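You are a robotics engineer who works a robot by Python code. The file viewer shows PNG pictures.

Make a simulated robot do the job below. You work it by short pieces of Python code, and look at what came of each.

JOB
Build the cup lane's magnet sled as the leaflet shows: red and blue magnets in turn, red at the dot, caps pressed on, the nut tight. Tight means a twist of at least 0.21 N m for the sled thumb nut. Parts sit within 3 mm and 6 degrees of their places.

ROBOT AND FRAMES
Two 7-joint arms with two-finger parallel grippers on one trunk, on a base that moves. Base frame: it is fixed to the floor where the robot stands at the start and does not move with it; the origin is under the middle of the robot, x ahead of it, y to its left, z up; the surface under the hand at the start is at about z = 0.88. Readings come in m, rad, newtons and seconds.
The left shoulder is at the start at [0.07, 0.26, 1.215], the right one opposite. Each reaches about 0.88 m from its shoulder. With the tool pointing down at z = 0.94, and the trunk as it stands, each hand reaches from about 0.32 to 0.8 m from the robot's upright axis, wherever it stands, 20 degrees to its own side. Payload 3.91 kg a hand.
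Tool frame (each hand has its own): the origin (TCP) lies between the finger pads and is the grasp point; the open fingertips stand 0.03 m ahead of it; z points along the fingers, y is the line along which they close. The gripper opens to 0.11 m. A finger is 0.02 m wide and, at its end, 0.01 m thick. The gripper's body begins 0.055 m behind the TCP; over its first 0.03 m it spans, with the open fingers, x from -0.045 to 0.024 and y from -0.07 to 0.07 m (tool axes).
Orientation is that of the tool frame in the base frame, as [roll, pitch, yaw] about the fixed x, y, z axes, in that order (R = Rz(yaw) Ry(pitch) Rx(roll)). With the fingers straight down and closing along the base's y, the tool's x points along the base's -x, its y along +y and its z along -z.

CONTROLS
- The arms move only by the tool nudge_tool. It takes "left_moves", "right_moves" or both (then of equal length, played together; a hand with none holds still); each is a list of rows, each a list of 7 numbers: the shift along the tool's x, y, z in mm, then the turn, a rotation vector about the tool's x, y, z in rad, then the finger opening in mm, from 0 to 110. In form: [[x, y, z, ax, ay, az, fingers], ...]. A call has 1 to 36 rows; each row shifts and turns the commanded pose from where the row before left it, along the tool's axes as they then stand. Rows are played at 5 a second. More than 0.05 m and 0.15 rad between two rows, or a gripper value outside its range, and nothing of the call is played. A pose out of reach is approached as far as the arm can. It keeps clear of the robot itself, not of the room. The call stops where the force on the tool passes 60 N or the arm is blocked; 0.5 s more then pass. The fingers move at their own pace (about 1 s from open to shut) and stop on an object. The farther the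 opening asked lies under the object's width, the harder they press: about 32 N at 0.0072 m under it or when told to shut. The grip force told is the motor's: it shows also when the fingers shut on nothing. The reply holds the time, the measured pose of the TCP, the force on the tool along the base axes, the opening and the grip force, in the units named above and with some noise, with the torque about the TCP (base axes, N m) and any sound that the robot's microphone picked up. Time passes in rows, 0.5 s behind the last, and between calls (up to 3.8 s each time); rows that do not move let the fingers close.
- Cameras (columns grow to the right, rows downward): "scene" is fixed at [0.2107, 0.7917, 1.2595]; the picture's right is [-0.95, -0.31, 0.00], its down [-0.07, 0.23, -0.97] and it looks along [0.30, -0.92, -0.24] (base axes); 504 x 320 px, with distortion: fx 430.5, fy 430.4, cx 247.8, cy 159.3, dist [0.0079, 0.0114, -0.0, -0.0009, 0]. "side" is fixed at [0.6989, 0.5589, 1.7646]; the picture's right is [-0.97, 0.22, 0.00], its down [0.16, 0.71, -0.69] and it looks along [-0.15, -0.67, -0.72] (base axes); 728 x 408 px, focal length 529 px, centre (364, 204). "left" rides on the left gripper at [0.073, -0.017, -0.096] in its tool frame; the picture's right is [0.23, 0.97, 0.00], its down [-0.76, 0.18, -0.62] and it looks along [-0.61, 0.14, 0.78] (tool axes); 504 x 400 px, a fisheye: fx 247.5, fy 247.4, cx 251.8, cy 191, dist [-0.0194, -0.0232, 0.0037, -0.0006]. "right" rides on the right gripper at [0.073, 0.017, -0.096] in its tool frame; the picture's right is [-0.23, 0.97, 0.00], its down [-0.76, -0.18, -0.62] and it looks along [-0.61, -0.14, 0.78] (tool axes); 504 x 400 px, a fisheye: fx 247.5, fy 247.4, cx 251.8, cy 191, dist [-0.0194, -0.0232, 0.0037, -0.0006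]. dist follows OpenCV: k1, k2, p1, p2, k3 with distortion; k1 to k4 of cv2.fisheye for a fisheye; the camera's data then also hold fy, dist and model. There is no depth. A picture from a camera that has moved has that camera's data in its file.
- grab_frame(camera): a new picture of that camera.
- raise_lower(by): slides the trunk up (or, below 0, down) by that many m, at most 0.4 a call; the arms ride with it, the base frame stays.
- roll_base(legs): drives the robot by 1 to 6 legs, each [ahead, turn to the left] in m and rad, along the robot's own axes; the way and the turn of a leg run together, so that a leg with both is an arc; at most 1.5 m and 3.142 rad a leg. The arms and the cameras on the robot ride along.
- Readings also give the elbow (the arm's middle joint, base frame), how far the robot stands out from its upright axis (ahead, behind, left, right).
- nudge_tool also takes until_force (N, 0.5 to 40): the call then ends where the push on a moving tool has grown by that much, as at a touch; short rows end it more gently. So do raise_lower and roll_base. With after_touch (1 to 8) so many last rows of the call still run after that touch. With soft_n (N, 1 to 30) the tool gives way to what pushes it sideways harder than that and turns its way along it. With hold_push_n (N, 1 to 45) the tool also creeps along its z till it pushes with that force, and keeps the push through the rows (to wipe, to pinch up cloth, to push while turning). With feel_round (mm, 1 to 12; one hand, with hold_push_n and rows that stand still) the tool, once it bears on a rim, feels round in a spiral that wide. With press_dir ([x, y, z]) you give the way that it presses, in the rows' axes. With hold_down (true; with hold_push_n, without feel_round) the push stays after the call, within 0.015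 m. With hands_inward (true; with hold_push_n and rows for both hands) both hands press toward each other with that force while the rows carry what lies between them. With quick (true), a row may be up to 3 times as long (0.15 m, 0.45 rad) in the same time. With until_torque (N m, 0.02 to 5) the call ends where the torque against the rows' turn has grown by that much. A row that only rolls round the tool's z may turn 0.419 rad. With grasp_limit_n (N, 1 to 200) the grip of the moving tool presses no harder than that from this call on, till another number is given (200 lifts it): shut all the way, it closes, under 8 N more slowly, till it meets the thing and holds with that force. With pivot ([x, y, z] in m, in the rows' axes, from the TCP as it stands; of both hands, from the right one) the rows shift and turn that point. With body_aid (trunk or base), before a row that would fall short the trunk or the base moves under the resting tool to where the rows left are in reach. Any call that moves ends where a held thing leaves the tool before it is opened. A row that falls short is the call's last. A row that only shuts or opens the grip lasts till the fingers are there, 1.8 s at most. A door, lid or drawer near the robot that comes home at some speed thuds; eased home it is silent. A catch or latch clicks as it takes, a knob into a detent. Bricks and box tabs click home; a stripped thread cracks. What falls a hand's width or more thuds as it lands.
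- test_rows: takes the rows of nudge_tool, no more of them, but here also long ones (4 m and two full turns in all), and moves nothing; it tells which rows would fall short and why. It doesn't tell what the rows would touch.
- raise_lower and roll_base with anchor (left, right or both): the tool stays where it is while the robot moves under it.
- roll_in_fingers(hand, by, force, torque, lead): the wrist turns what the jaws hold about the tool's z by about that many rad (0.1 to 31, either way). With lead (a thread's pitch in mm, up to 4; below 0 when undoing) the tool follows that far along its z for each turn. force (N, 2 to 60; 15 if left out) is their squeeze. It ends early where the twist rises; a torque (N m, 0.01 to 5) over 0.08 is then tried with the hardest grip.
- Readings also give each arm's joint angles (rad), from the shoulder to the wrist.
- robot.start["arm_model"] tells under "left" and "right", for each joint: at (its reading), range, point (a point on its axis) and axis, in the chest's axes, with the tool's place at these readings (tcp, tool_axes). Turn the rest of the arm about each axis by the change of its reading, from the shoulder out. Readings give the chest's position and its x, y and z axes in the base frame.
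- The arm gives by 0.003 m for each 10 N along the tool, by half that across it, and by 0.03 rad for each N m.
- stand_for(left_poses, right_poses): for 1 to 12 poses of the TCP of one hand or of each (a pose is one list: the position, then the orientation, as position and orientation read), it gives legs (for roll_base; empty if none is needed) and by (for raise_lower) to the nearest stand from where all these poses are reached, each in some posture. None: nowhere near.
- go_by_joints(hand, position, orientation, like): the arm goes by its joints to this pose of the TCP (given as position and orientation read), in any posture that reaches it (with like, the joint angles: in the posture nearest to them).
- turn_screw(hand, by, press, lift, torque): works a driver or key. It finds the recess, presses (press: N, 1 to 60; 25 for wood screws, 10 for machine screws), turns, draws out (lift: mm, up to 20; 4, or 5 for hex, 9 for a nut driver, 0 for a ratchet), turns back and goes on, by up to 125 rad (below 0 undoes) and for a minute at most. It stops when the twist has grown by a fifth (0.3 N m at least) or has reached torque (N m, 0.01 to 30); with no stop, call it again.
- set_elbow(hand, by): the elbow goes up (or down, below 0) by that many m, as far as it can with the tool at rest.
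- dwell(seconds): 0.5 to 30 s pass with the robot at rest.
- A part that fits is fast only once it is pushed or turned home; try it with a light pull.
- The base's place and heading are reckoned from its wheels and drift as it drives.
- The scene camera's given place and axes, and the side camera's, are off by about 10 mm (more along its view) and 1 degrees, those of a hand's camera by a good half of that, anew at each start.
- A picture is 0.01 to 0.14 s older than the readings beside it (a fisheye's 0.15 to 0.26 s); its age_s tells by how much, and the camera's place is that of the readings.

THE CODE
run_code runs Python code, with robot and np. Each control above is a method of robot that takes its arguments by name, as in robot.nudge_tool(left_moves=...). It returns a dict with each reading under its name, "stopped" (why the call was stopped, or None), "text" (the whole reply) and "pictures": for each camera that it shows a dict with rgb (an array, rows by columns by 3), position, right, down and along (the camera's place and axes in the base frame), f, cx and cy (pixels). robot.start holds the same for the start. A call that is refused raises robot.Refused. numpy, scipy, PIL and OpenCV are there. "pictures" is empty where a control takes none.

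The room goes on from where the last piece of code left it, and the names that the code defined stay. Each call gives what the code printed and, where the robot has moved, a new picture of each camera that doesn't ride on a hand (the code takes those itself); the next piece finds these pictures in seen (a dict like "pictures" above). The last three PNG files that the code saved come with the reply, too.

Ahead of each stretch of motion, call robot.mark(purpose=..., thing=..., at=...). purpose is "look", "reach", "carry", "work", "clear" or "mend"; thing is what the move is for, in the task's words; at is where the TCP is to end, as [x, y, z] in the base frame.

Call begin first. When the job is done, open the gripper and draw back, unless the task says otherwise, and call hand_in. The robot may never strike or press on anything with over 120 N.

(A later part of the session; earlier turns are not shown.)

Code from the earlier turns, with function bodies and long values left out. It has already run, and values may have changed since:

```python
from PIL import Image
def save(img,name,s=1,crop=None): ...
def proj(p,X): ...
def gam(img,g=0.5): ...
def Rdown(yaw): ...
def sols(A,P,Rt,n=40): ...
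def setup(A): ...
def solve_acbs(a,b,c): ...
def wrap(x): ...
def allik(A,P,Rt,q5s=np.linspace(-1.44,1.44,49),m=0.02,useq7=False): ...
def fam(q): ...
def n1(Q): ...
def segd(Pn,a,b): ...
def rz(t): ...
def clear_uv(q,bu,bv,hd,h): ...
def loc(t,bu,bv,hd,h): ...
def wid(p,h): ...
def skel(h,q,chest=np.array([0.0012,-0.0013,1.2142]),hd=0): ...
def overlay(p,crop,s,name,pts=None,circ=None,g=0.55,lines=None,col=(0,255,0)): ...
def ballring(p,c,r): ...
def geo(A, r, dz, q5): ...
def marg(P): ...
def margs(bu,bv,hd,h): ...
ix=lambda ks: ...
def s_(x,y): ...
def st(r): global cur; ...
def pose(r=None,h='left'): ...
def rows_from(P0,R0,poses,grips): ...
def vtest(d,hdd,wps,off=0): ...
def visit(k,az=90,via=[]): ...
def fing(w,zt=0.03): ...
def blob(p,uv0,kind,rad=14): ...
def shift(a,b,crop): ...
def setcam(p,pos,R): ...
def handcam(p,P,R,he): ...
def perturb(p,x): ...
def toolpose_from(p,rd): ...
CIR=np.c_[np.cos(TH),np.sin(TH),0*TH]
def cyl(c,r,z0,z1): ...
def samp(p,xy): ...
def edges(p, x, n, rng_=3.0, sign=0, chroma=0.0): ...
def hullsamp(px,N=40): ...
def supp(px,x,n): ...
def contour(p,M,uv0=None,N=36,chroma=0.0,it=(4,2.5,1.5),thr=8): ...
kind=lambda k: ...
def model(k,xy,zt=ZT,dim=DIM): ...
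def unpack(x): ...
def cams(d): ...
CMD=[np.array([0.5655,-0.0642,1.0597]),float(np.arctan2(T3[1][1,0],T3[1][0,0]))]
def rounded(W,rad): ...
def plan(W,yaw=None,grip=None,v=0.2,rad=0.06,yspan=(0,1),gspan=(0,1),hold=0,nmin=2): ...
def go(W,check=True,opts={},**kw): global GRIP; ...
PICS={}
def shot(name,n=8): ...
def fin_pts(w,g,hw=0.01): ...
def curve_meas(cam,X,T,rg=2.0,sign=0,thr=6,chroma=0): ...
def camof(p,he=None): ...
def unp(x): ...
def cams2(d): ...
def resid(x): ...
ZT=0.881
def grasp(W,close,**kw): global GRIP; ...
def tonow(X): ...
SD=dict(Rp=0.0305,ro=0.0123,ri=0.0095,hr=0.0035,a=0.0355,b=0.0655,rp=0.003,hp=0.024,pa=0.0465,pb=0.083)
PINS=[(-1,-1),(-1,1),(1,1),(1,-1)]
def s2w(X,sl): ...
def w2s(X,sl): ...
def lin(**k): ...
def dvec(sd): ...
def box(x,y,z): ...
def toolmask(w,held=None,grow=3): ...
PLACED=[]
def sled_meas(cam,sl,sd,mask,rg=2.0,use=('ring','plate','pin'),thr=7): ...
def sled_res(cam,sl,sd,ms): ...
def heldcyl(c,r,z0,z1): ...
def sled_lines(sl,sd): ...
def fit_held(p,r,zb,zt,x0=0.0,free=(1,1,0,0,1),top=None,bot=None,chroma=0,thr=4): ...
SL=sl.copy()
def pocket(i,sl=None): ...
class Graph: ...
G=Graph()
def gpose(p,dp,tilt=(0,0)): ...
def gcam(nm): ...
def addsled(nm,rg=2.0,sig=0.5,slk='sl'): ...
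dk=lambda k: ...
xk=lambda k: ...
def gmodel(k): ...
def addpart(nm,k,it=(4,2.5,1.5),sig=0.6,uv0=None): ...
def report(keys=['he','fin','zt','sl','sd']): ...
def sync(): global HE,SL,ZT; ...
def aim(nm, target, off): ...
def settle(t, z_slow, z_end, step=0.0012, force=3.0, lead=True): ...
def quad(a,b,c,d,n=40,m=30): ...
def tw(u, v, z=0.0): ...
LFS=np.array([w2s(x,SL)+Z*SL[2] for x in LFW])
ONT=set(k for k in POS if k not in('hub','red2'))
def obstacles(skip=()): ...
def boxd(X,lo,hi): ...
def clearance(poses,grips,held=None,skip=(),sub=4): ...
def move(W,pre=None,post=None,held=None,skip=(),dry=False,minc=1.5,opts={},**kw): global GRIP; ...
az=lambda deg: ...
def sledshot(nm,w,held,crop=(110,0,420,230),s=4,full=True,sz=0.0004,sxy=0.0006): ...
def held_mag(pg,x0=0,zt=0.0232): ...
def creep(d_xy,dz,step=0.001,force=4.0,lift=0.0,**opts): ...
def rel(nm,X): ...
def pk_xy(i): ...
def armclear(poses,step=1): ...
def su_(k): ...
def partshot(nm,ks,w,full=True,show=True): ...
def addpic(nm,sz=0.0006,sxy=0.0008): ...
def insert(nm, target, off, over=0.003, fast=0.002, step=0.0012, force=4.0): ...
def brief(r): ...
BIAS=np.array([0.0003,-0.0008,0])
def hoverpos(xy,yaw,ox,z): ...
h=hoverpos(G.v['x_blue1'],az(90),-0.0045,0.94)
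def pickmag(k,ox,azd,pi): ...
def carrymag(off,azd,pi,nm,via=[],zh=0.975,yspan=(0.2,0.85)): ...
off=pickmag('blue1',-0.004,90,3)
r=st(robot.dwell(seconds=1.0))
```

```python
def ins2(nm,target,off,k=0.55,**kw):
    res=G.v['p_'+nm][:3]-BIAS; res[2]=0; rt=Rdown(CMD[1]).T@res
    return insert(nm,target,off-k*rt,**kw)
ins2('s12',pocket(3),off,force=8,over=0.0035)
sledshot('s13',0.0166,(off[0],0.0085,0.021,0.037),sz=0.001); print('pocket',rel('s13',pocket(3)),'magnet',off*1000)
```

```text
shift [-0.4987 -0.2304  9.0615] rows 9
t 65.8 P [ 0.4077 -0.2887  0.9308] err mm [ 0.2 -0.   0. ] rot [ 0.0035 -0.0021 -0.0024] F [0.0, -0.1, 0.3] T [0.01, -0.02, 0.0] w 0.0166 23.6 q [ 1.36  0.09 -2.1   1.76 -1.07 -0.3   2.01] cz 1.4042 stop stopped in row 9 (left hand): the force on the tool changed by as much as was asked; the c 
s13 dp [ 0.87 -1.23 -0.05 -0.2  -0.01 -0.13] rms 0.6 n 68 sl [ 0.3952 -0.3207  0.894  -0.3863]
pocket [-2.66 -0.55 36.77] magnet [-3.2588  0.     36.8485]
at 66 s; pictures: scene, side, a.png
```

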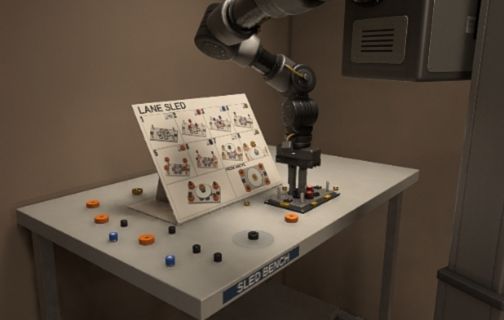

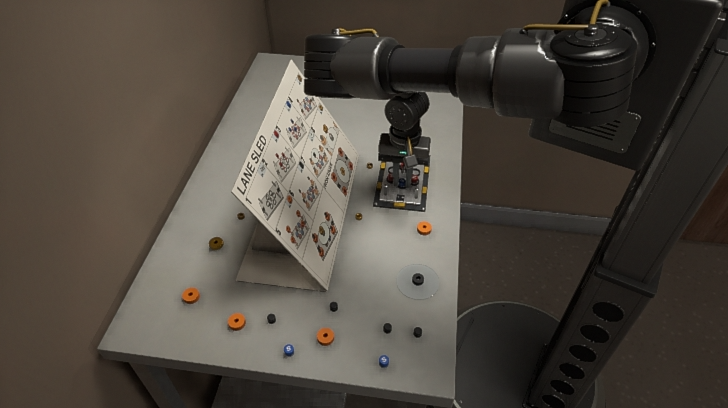

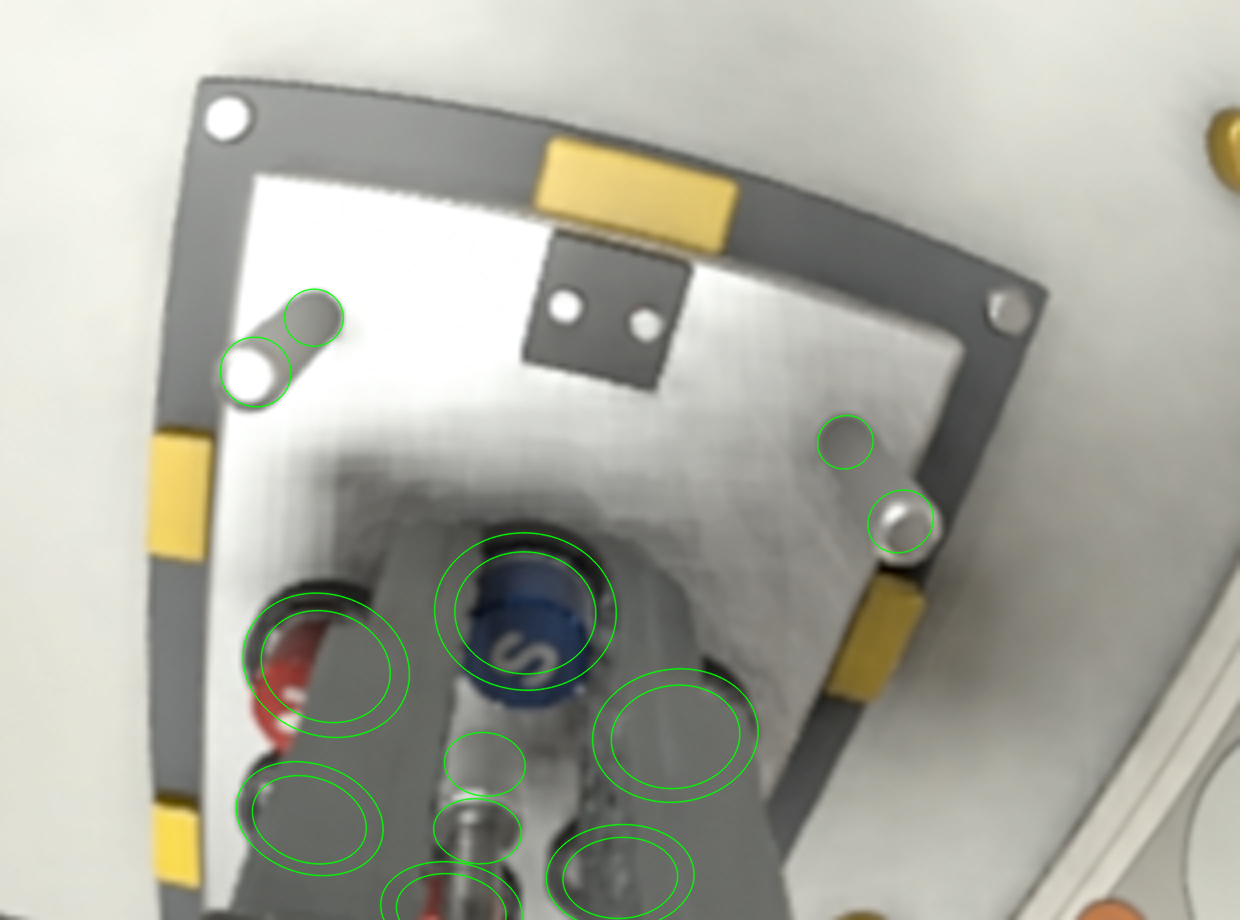

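```python
PLACED.append((*pk_xy(3),0.0088,0,0.015)); BIAS=np.array([0.0005,-0.0009,0])
h=hoverpos(G.v['x_blue2'],az(30),0.003,0.94)
robot.mark(purpose='reach',thing='blue magnet',at=[*h[:2].round(4).tolist(),0.9165])
move([np.r_[CMD[0][:2],0.972],tw(0.035,0.30,0.965),np.r_[h[:2],0.955],h],pre=20.5,yaw=az(30),grip=30,rad=0.03,yspan=(0.15,0.9),gspan=(0.2,0.7),hold=1,minc=0.8)
partshot('blue2h',['blue2','cap1','cap2'],0.03)
```

```text
rows 18 clear {'placed/tip': np.float64(0.7)} 
Traceback (most recent call last):
  File "code50", line 5, in <module>
    move([np.r_[CMD[0][:2],0.972],tw(0.035,0.30,0.965),np.r_[h[:2],0.955],h],pre=20.5,yaw=az(30),grip=30,rad=0.03,yspan=(0.15,0.9),gspan=(0.2,0.7),hold=1,minc=0.8)
    ~~~~^^^^^^^^^^^^^^^^^^^^^^^^^^^^^^^^^^^^^^^^^^^^^^^^^^^^^^^^^^^^^^^^^^^^^^^^^^^^^^^^^^^^^^^^^^^^^^^^^^^^^^^^^^^^^^^^^^^^^^^^^^^^^^^^^^^^^^^^^^^^^^^^^^^^^^^^^^^
  File "code33", line 50, in move
    if 'short' in t or (cl and min(cl.values())<minc): raise RuntimeError('not played')
                                                       ^^^^^^^^^^^^^^^^^^^^^^^^^^^^^^^^
RuntimeError: not played
at 66 s; pictures: scene, side
```

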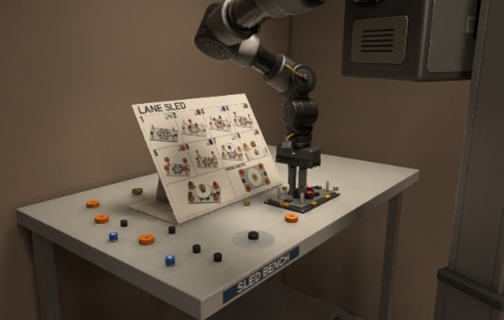

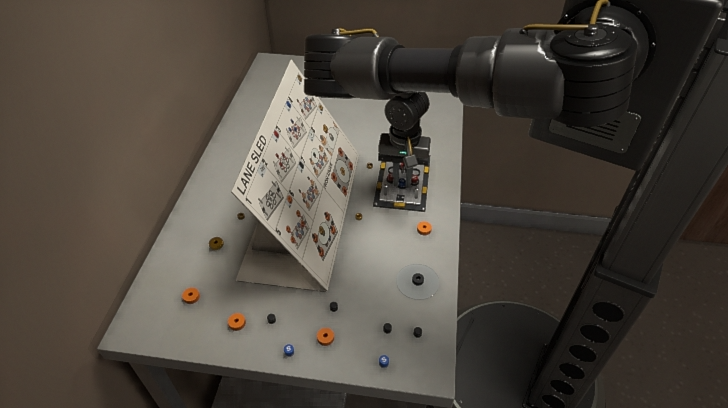

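```python
_obs=obstacles
def obstacles(skip=()): return {k:v-BIAS for k,v in _obs(skip).items()}
move([np.r_[CMD[0][:2],0.972],tw(0.035,0.30,0.965),np.r_[h[:2],0.955],h],pre=20.5,yaw=az(30),grip=30,rad=0.03,yspan=(0.15,0.9),gspan=(0.2,0.7),hold=1,minc=0.8)
partshot('blue2h',['blue2','cap1','cap2'],0.03)
```

```text
rows 18 clear {'placed/tip': np.float64(1.4)} 
t 69.9 P [0.5611 0.1293 0.9405] err mm [-1.3  0.4  0.5] rot [ 0.002  -0.0028  0.0037] F [-0.2, 0.4, 1.3] T [-0.01, 0.03, 0.0] w 0.0296 0.1 q [ 1.23  1.46 -2.17  2.16 -0.74 -0.5  -0.19] cz 1.4025 stop  
blue2h dp [-0.5  -0.35 -0.61 -0.07  0.09 -0.  ] {'blue2': 0.62, 'cap1': 0.26, 'cap2': 0} rel [ 2.68 -2.05 60.24]
at 70 s; pictures: scene, side, a.png
```

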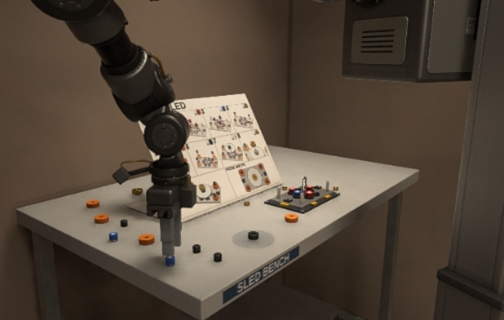

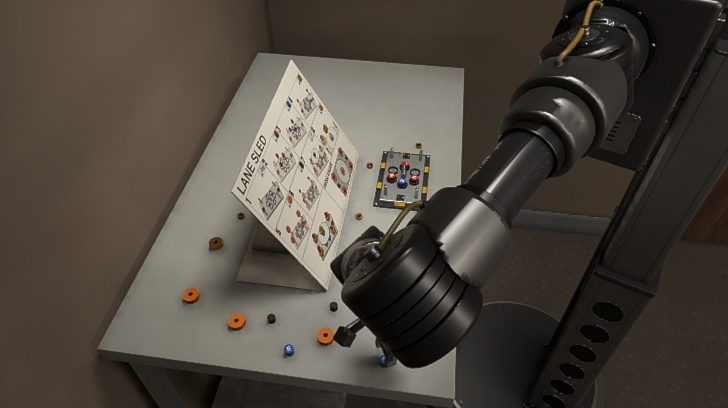

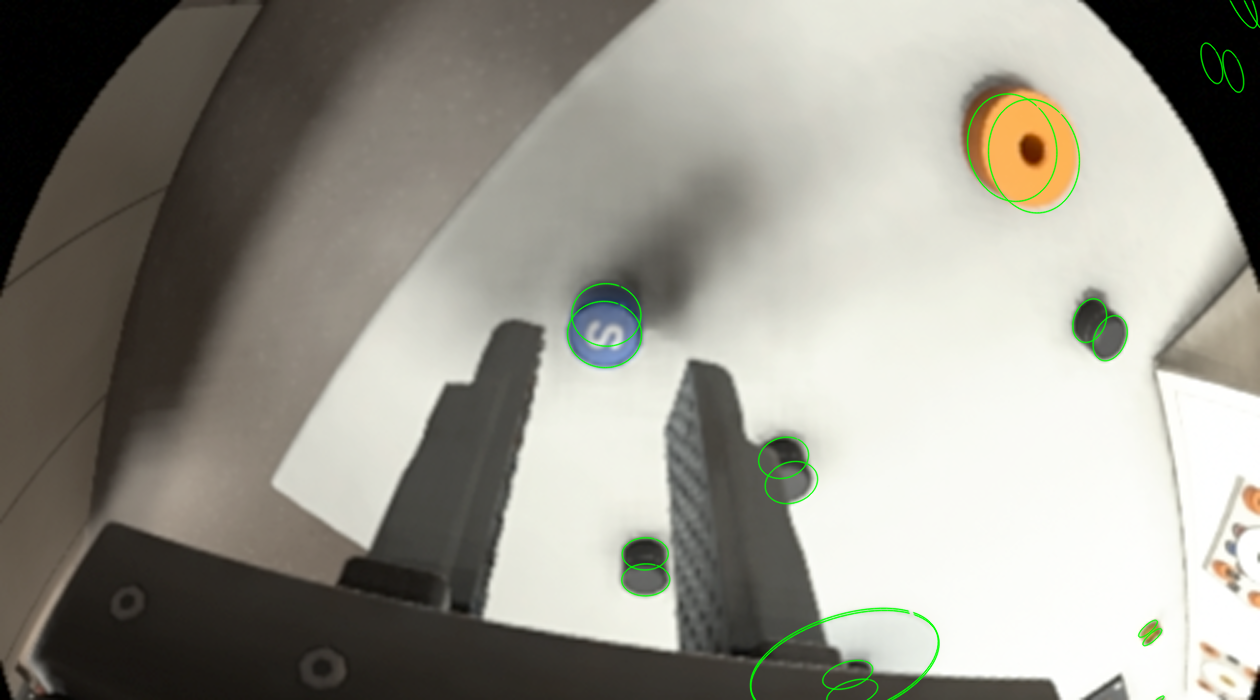

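```python
off=pickmag('blue2',0.0035,30,5); off[0]+=0.0005
t=pocket(5)-Rdown(az(30))@off-BIAS
robot.mark(purpose='carry',thing='blue magnet',at=t.round(4).tolist())
W=[np.r_[CMD[0][:2],0.955],tw(0.035,0.30,0.975),tw(-0.03,0.06,0.985),np.r_[t[:2],0.985],np.r_[t[:2],t[2]+0.0085]]
move(W,held=(off[0],0.0088,off[2]-0.015,off[2]),rad=0.035,hold=1)
sledshot('s14',0.0166,(off[0],0.0085,0.021,0.037)); print('pocket',rel('s14',pocket(5)),'magnet',off*1000)
```

```text
corr [ -1.0861   1.9147 -23.237 ]
rows 5 clear {} 
t 71.5 P [0.5615 0.1317 0.9154] err mm [ 0.2  0.9 -1.4] rot [ 0.0027 -0.0006  0.0037] F [0.4, -0.8, 0.0] T [0.06, 0.01, -0.02] w 0.0166 22.7 q [ 1.16  1.41 -2.19  2.1  -0.64 -0.51 -0.23] cz 1.4025 stop  
zb 0.03696910997565073
held [ 2.39  0.12  8.4  36.37 23.17] 0.13 40
rows 19 clear {'stud/tip': np.float64(14.5), 'stud/held': np.float64(14.0), 'placed/tip': np.float64(3.6), 'placed/held': np.float64(13.3)} 
t 75.7 P [ 0.3613 -0.3221  0.9392] err mm [ 0.6  2.4 -0.2] rot [ 0.0027 -0.0006  0.0037] F [0.0, 0.2, 0.2] T [0.0, -0.02, 0.03] w 0.0166 23.2 q [ 1.31 -0.03 -1.99  1.68 -1.19 -0.3   1.02] cz 1.403 stop  
s14 dp [ 1.02  0.62 -0.14 -0.54  0.28 -1.5 ] rms 0.73 n 178 sl [ 0.3952 -0.3207  0.894  -0.386 ]
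pocket [ 2.65  1.42 45.32] magnet [ 3.3942  0.     36.9691]
at 76 s; pictures: scene, side, b.png, a.png
```

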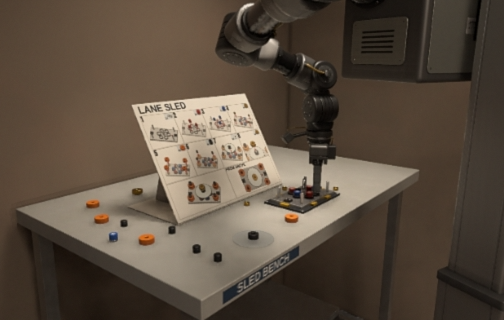

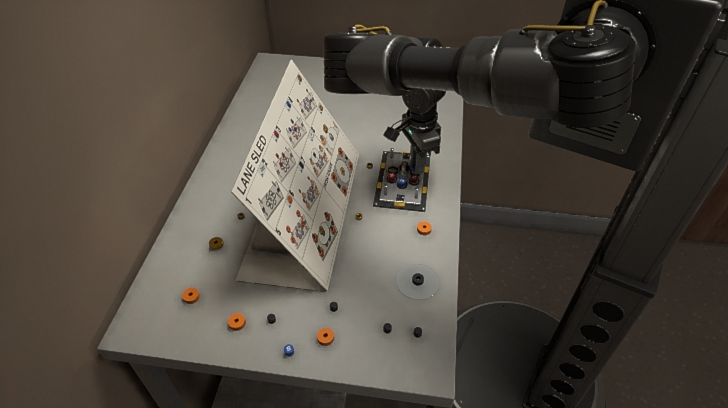

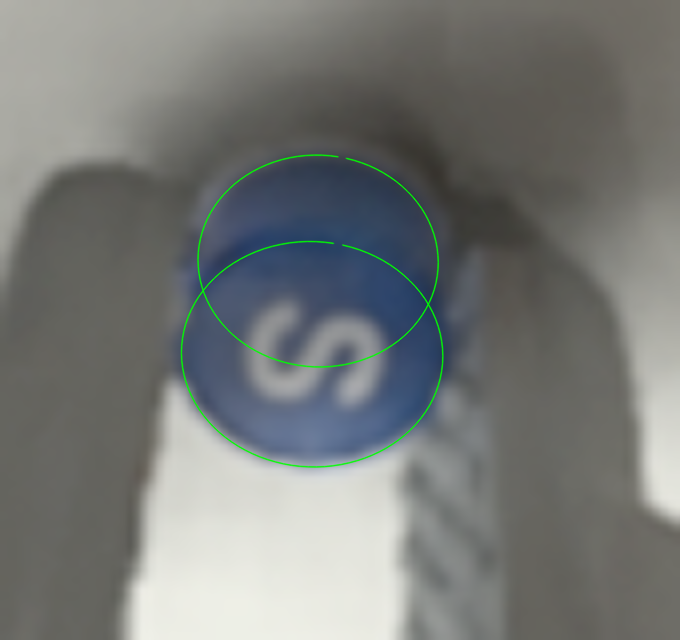

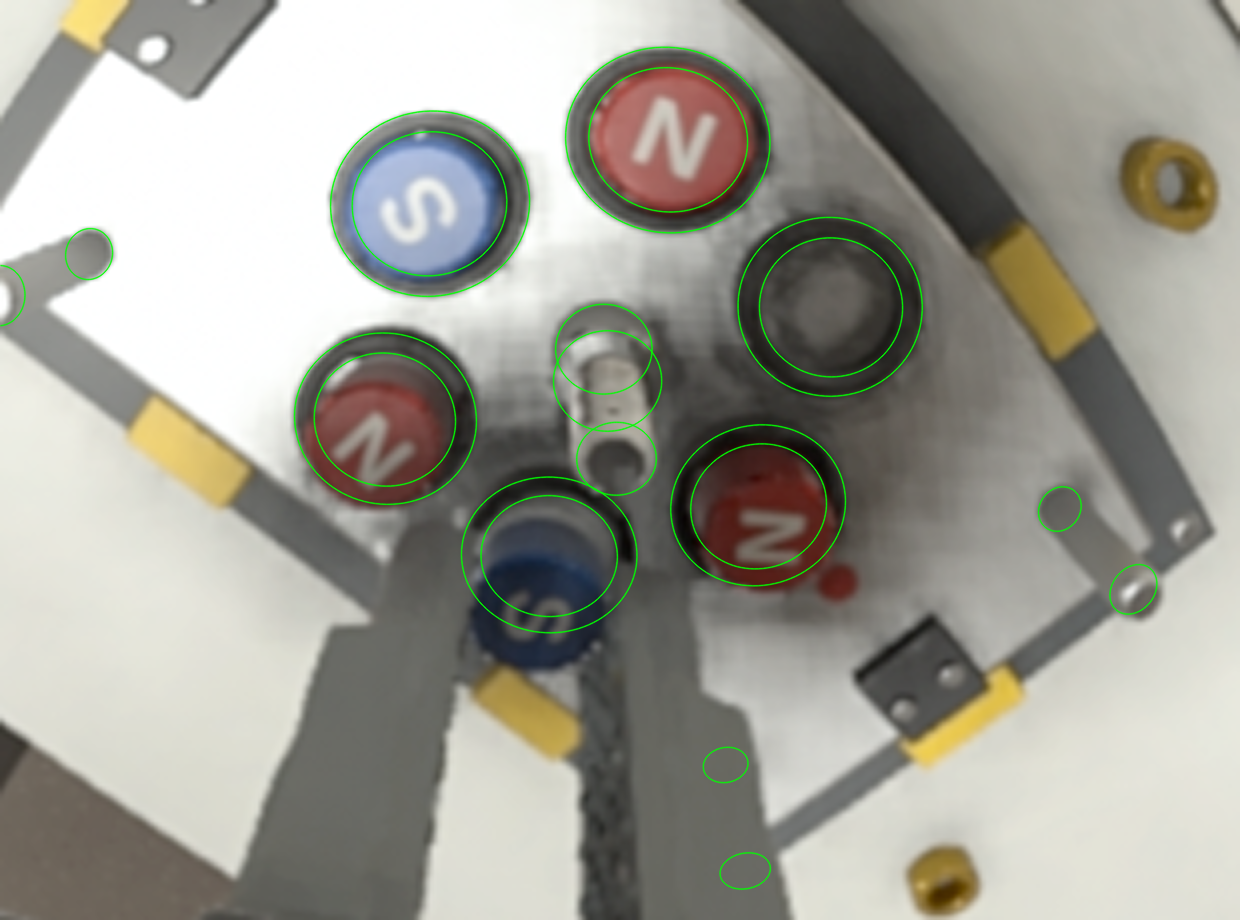

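```python
ins2('s14',pocket(5),off,k=0.65,force=8,over=0.0035)
sledshot('s15',0.0166,(off[0],0.0085,0.021,0.037),sz=0.001); print('pocket',rel('s15',pocket(5)),'magnet',off*1000)
```

```text
shift [-0.2753  0.4878  8.3509] rows 9
t 78.1 P [ 0.3617 -0.3257  0.9299] err mm [ 1.2 -0.7  0. ] rot [ 0.0027 -0.0006  0.0037] F [0.4, -0.4, 0.4] T [-0.01, -0.03, 0.02] w 0.0166 22.9 q [ 1.3  -0.04 -2.01  1.65 -1.16 -0.3   1.  ] cz 1.4024 stop stopped in row 9 (left hand): the force on the tool changed by as much as was asked; the c 
s15 dp [ 0.82 -1.07  0.53 -0.57  0.34 -1.54] rms 0.79 n 167 sl [ 0.3952 -0.3206  0.894  -0.3858]
pocket [ 3.4  -0.68 36.44] magnet [ 3.3942  0.     36.9691]
at 78 s; pictures: scene, side, a.png
```

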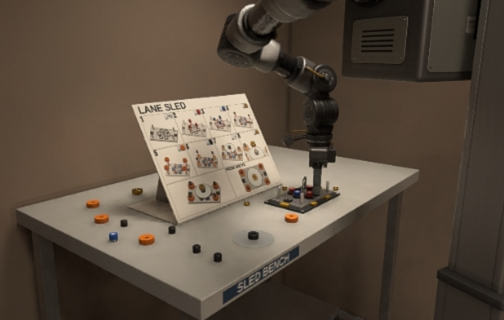

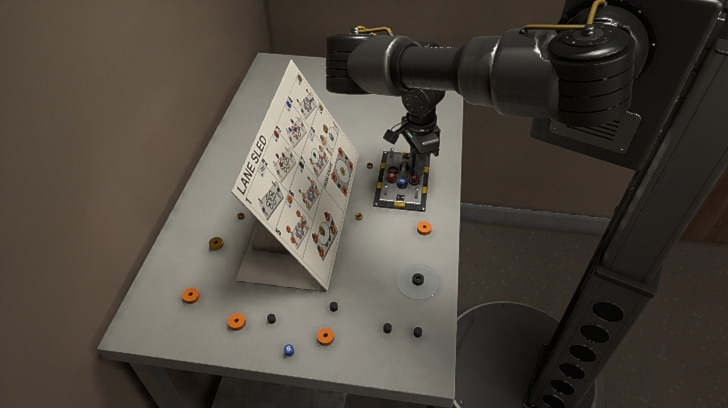

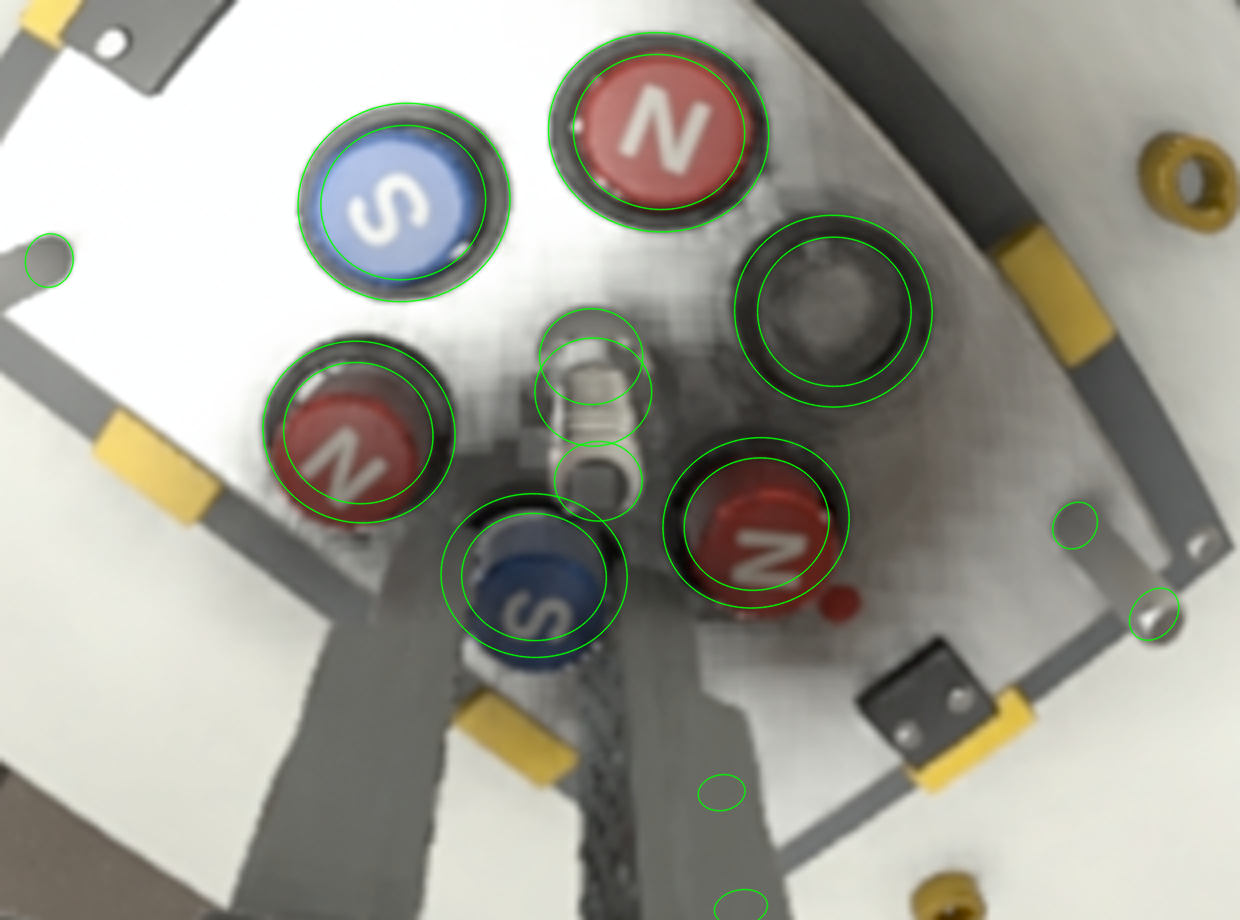

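```python
PLACED.append((*pk_xy(5),0.0088,0,0.015)); BIAS=np.array([0.0008,-0.0011,0]); CMD[0][2]+=0.0005
h=hoverpos(G.v['x_blue3'],az(-30),-0.004,0.94)
robot.mark(purpose='reach',thing='blue magnet',at=[*h[:2].round(4).tolist(),0.9165])
move([np.r_[CMD[0][:2],0.99],tw(0.04,0.36,0.975),np.r_[h[:2],0.965],h],pre=20.5,yaw=az(-30),grip=30,rad=0.04,yspan=(0.15,0.9),gspan=(0.2,0.7),hold=1,minc=0.8)
partshot('blue3h',['blue3','cap4'],0.03)
```

```text
rows 21 clear {'leaflet/cam': np.float64(32.0), 'placed/tip': np.float64(0.6)} 
Traceback (most recent call last):
  File "code54", line 5, in <module>
    move([np.r_[CMD[0][:2],0.99],tw(0.04,0.36,0.975),np.r_[h[:2],0.965],h],pre=20.5,yaw=az(-30),grip=30,rad=0.04,yspan=(0.15,0.9),gspan=(0.2,0.7),hold=1,minc=0.8)
    ~~~~^^^^^^^^^^^^^^^^^^^^^^^^^^^^^^^^^^^^^^^^^^^^^^^^^^^^^^^^^^^^^^^^^^^^^^^^^^^^^^^^^^^^^^^^^^^^^^^^^^^^^^^^^^^^^^^^^^^^^^^^^^^^^^^^^^^^^^^^^^^^^^^^^^^^^^^^^^
  File "code33", line 50, in move
    if 'short' in t or (cl and min(cl.values())<minc): raise RuntimeError('not played')
                                                       ^^^^^^^^^^^^^^^^^^^^^^^^^^^^^^^^
RuntimeError: not played
at 78 s; pictures: scene, side
```

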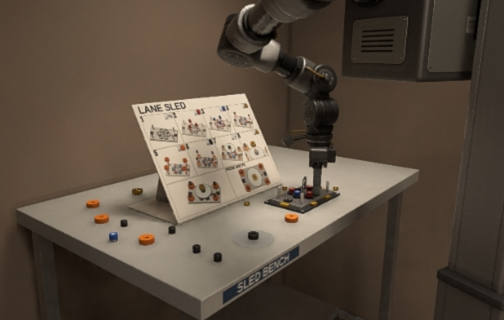

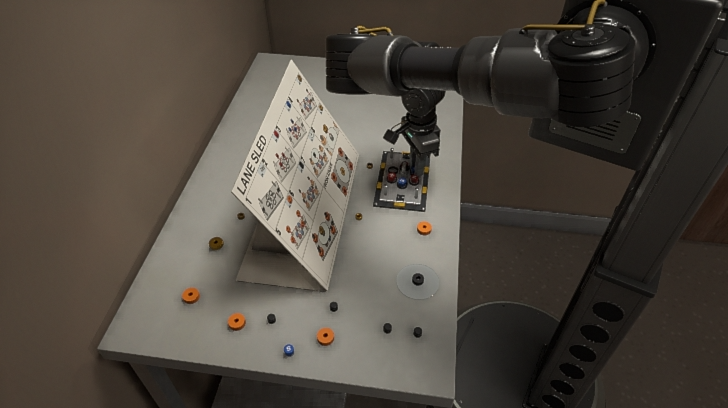

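```python
move([np.r_[CMD[0][:2],0.99],tw(0.04,0.36,0.975),np.r_[h[:2],0.965],h],pre=21,yaw=az(-30),grip=30,rad=0.04,yspan=(0.15,0.9),gspan=(0.2,0.7),hold=1,minc=0.3)
partshot('blue3h',['blue3'],0.03)
```

```text
rows 21 clear {'leaflet/cam': np.float64(32.0), 'placed/tip': np.float64(0.9)} 
t 83.0 P [0.7279 0.0671 0.9414] err mm [0.1 2.3 1.4] rot [-0.0004  0.0005  0.0024] F [0.0, -0.5, 0.1] T [0.04, -0.01, 0.01] w 0.0296 0.0 q [ 1.41  1.22 -2.13  1.63 -0.86 -0.09 -1.33] cz 1.4031 stop  
blue3h dp [ 0.22  0.74  1.06 -0.01  0.01 -0.  ] {'blue3': 0.28} rel [-3.34 -1.86 61.87]
at 83 s; pictures: scene, side, a.png
```

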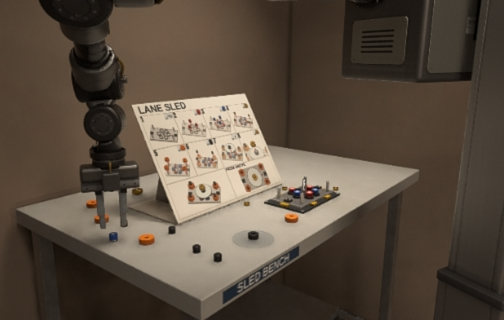

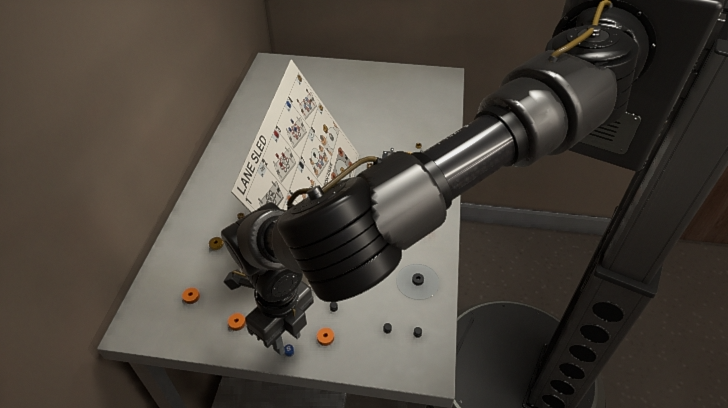

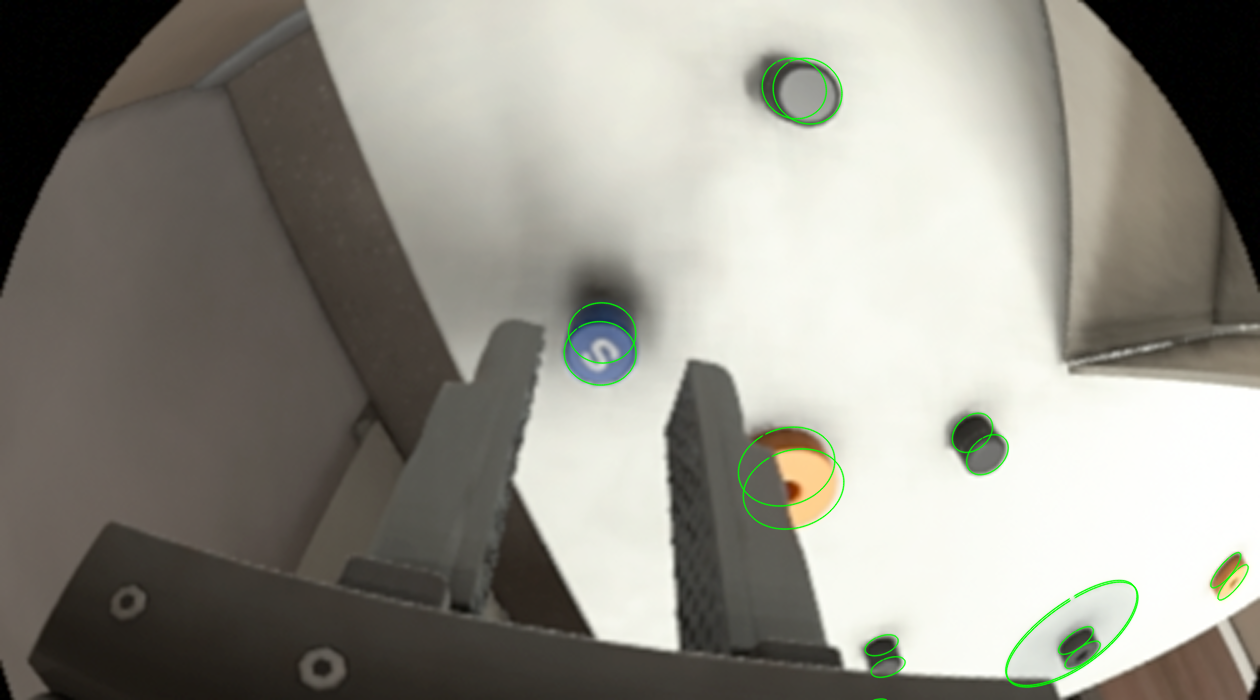

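```python
addpart('blue3h','cap3'); addpart('blue3h','blue3'); G.solve(2); sync()
off=pickmag('blue3',-0.0045,-30,1); off[0]+=0.0005
t=pocket(1)-Rdown(az(-30))@off-BIAS
robot.mark(purpose='carry',thing='blue magnet',at=t.round(4).tolist())
W=[np.r_[CMD[0][:2],0.96],tw(0.035,0.36,0.975),tw(0.03,0.08,0.985),np.r_[t[:2],0.985],np.r_[t[:2],t[2]+0.0085]]
move(W,held=(off[0],0.0088,off[2]-0.015,off[2]),rad=0.04,hold=1)
sledshot('s16',0.0166,(off[0],0.0085,0.021,0.037)); print('pocket',rel('s16',pocket(1)),'magnet',off*1000)
```

```text
corr [  2.1307   0.2399 -24.9456]
rows 5 clear {} 
t 84.7 P [0.7306 0.0659 0.9159] err mm [0.7 0.8 0.8] rot [-0.0004  0.0005  0.0024] F [0.0, -0.9, -0.4] T [-0.01, 0.0, -0.02] w 0.0166 22.9 q [ 1.34  1.18 -2.13  1.56 -0.79 -0.08 -1.35] cz 1.4031 stop  
zb 0.036862741305178914
held [-5.77  0.18  8.4  36.53 23.06] 0.21 40
rows 20 clear {'leaflet/cam': np.float64(29.0), 'stud/held': np.float64(14.0), 'placed/tip': np.float64(4.8), 'placed/held': np.float64(13.4)} 
t 89.2 P [ 0.4188 -0.3485  0.939 ] err mm [ 2.4 -0.8 -0.4] rot [-0.0004  0.0005  0.0024] F [-0.5, 0.2, -0.6] T [-0.01, -0.01, 0.04] w 0.0166 23.1 q [ 1.34  0.03 -1.98  1.53 -1.14 -0.22 -0.22] cz 1.4038 stop  
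s16 dp [ 1.3  -1.49  0.04 -0.09  0.14  0.2 ] rms 0.59 n 92 sl [ 0.3953 -0.3204  0.8942 -0.3854]
pocket [-5.52 -0.08 45.25] magnet [-4.7666  0.     36.8627]
at 89 s; pictures: scene, side, b.png, a.png
```

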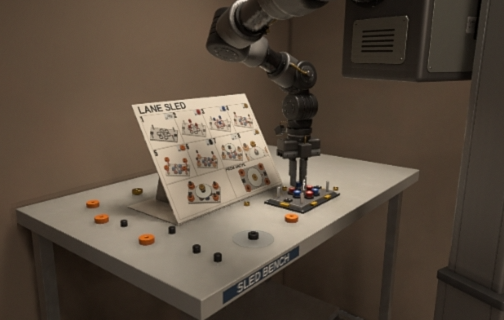

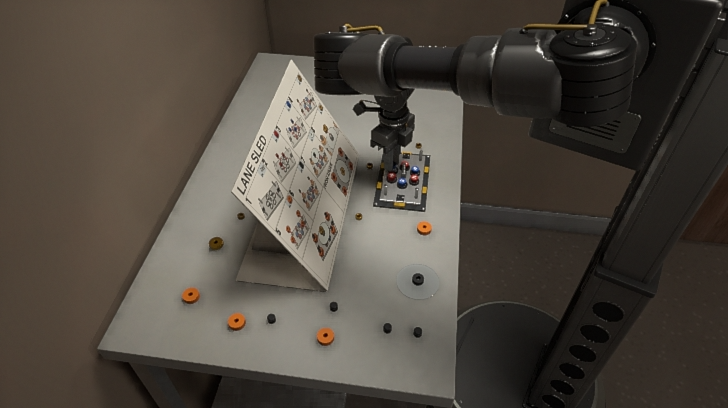

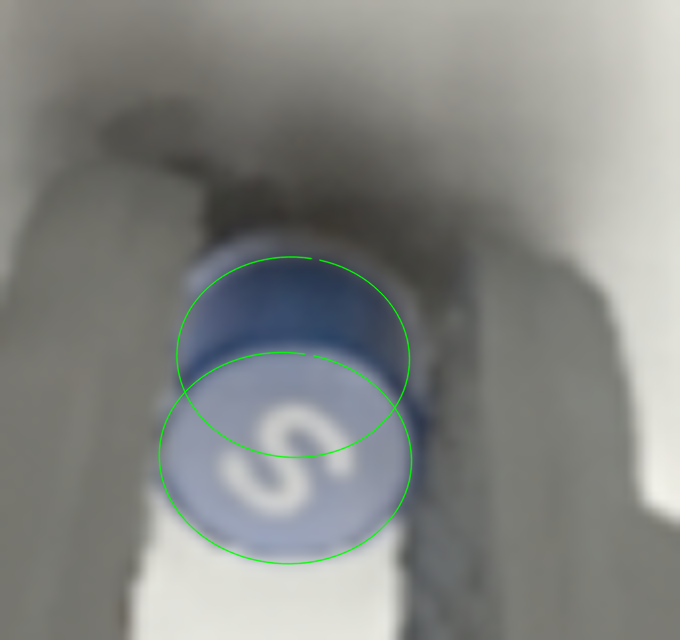

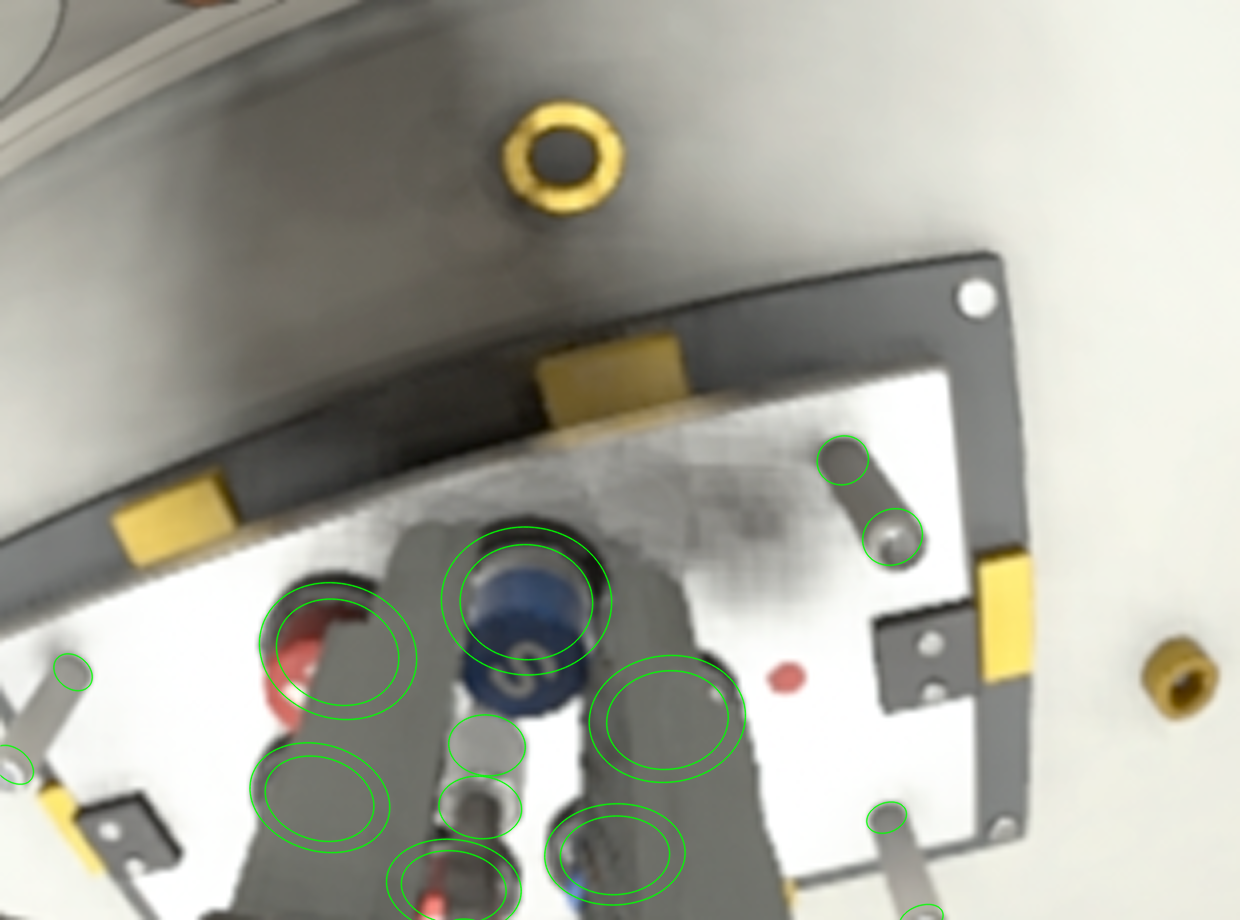

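```python
ins2('s16',pocket(1),off,k=0.7,force=8,over=0.0035)
sledshot('s17',0.0166,(off[0],0.0085,0.021,0.037),sz=0.001); print('pocket',rel('s17',pocket(1)),'magnet',off*1000)
# spacer close-ups for its size
save(gam(PICS['s16']['rgb'][15:65,225:275],0.8),'b.png',14)
```

```text
shift [-0.323  -0.1863  8.3873] rows 9
t 91.6 P [ 0.4173 -0.3468  0.9293] err mm [1.  0.5 0. ] rot [-0.0004  0.0005  0.0044] F [0.9, -1.1, 0.5] T [0.03, -0.02, 0.01] w 0.0166 23.3 q [ 1.32  0.03 -1.99  1.52 -1.13 -0.22 -0.24] cz 1.4037 stop stopped in row 9 (left hand): the force on the tool changed by as much as was asked; the c 
s17 dp [ 0.85 -0.33  1.43  0.03 -0.29 -0.07] rms 0.53 n 88 sl [ 0.3953 -0.3203  0.8943 -0.3854]
pocket [-4.06  0.39 36.46] magnet [-4.7666  0.     36.8627]
at 92 s; pictures: scene, side, a.png, b.png
```

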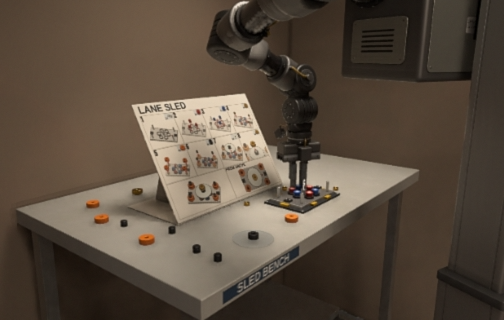

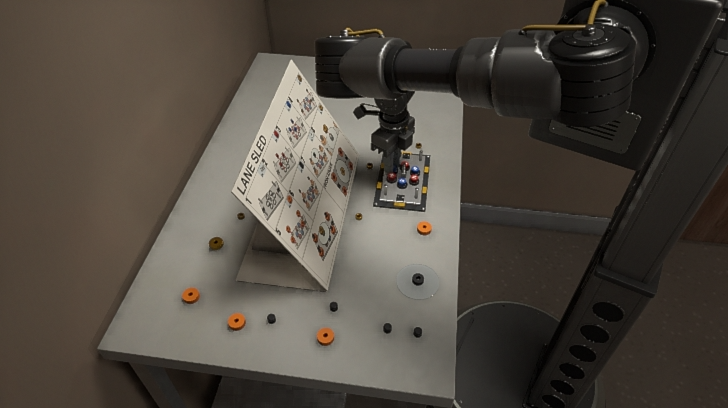

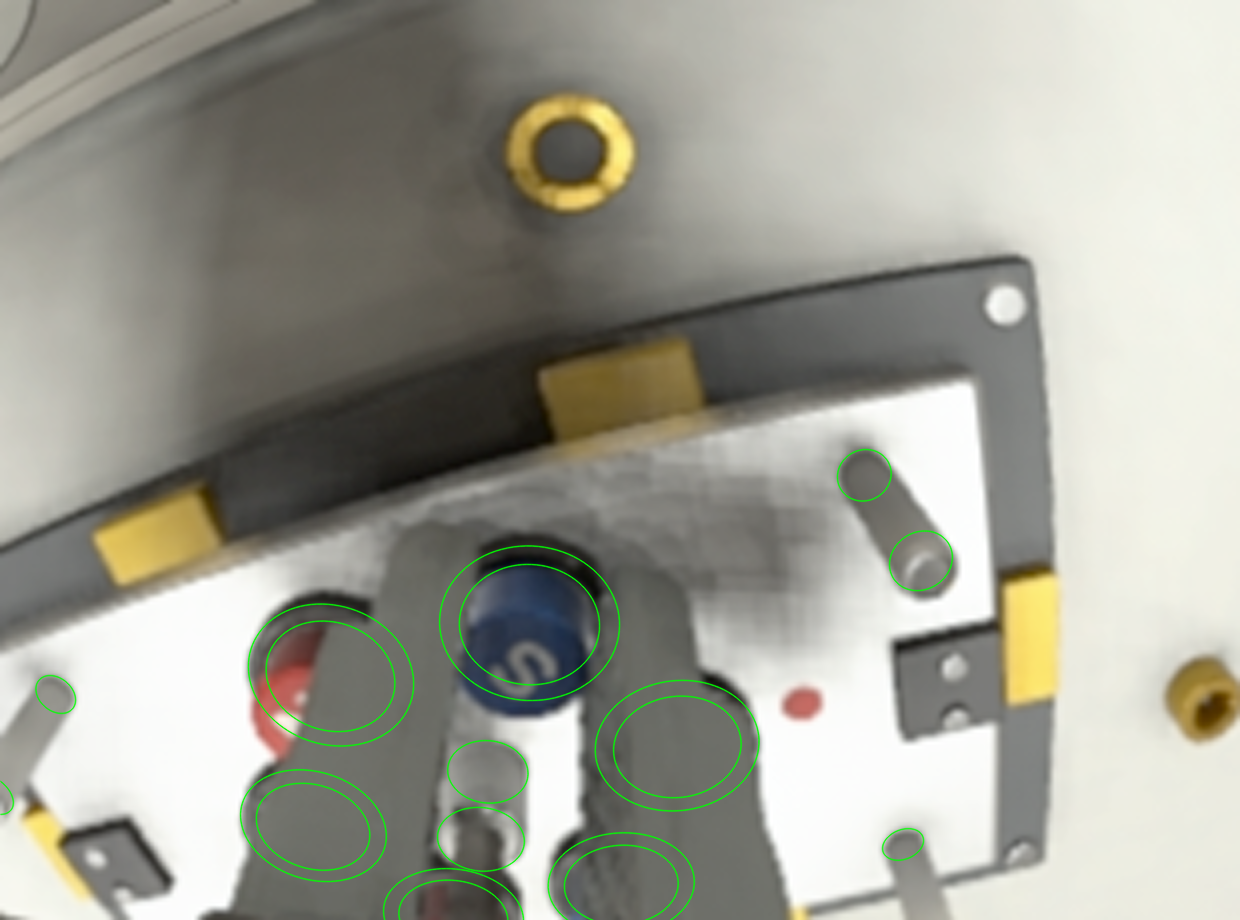

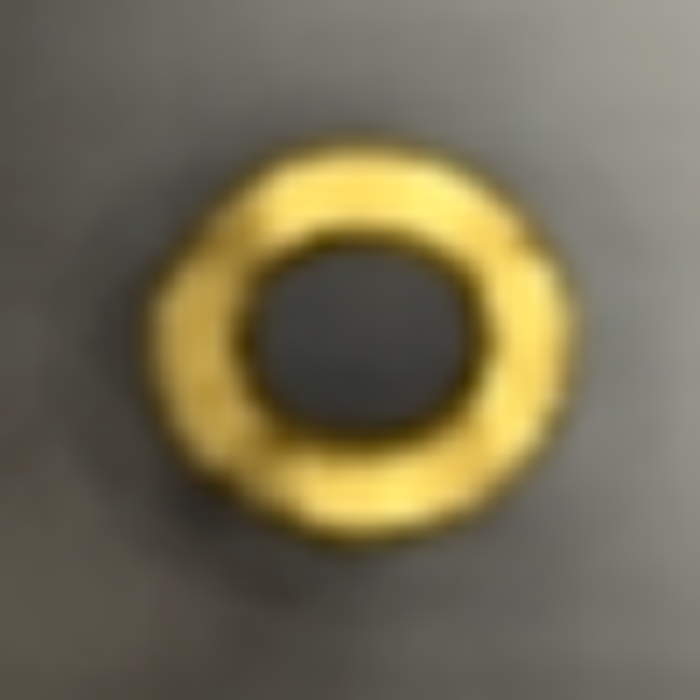

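```python
PLACED.append((*pk_xy(1),0.0088,0,0.015))
def seg(a,b,n=30): return np.linspace(a,b,n)
def lflines():
    Lw=[tw(*x) for x in LFS]; return [seg(Lw[i],Lw[(i+1)%4]) for i in range(4)]
ims=[overlay(gcam(nm),(200,0,504,280),2,None,lines=lflines(),g=0.8) for nm in ['L3','red2h','s1','blue2h']]
Image.fromarray(np.concatenate([np.concatenate(ims[:2],1),np.concatenate(ims[2:],1)],0)).save('a.png')
# pin tops
def pin(i,z=0.0): a,b=PINS[i]; return s2w(np.array([a*SD['a'],b*SD['b'],z]),SL)
ims=[]
for nm,i in [('s17',3),('s13',2),('s15',3),('s3',0),('s10',2),('s10',1)]:
    c=proj(gcam(nm),pin(i,0.02))[0].astype(int); cr=(c[0]-22,c[1]-25,c[0]+22,c[1]+25)
    ims.append(overlay(gcam(nm),cr,10,None,lines=[pin(i,0.0275)+0.0039*CIR,pin(i,0.029)+0.0025*CIR,pin(i,0)+0.0039*CIR],g=0.8))
Image.fromarray(np.concatenate([np.concatenate(ims[:3],1),np.concatenate(ims[3:],1)],0)).save('b.png')
```

```text
at 92 s; pictures: a.png, b.png
```

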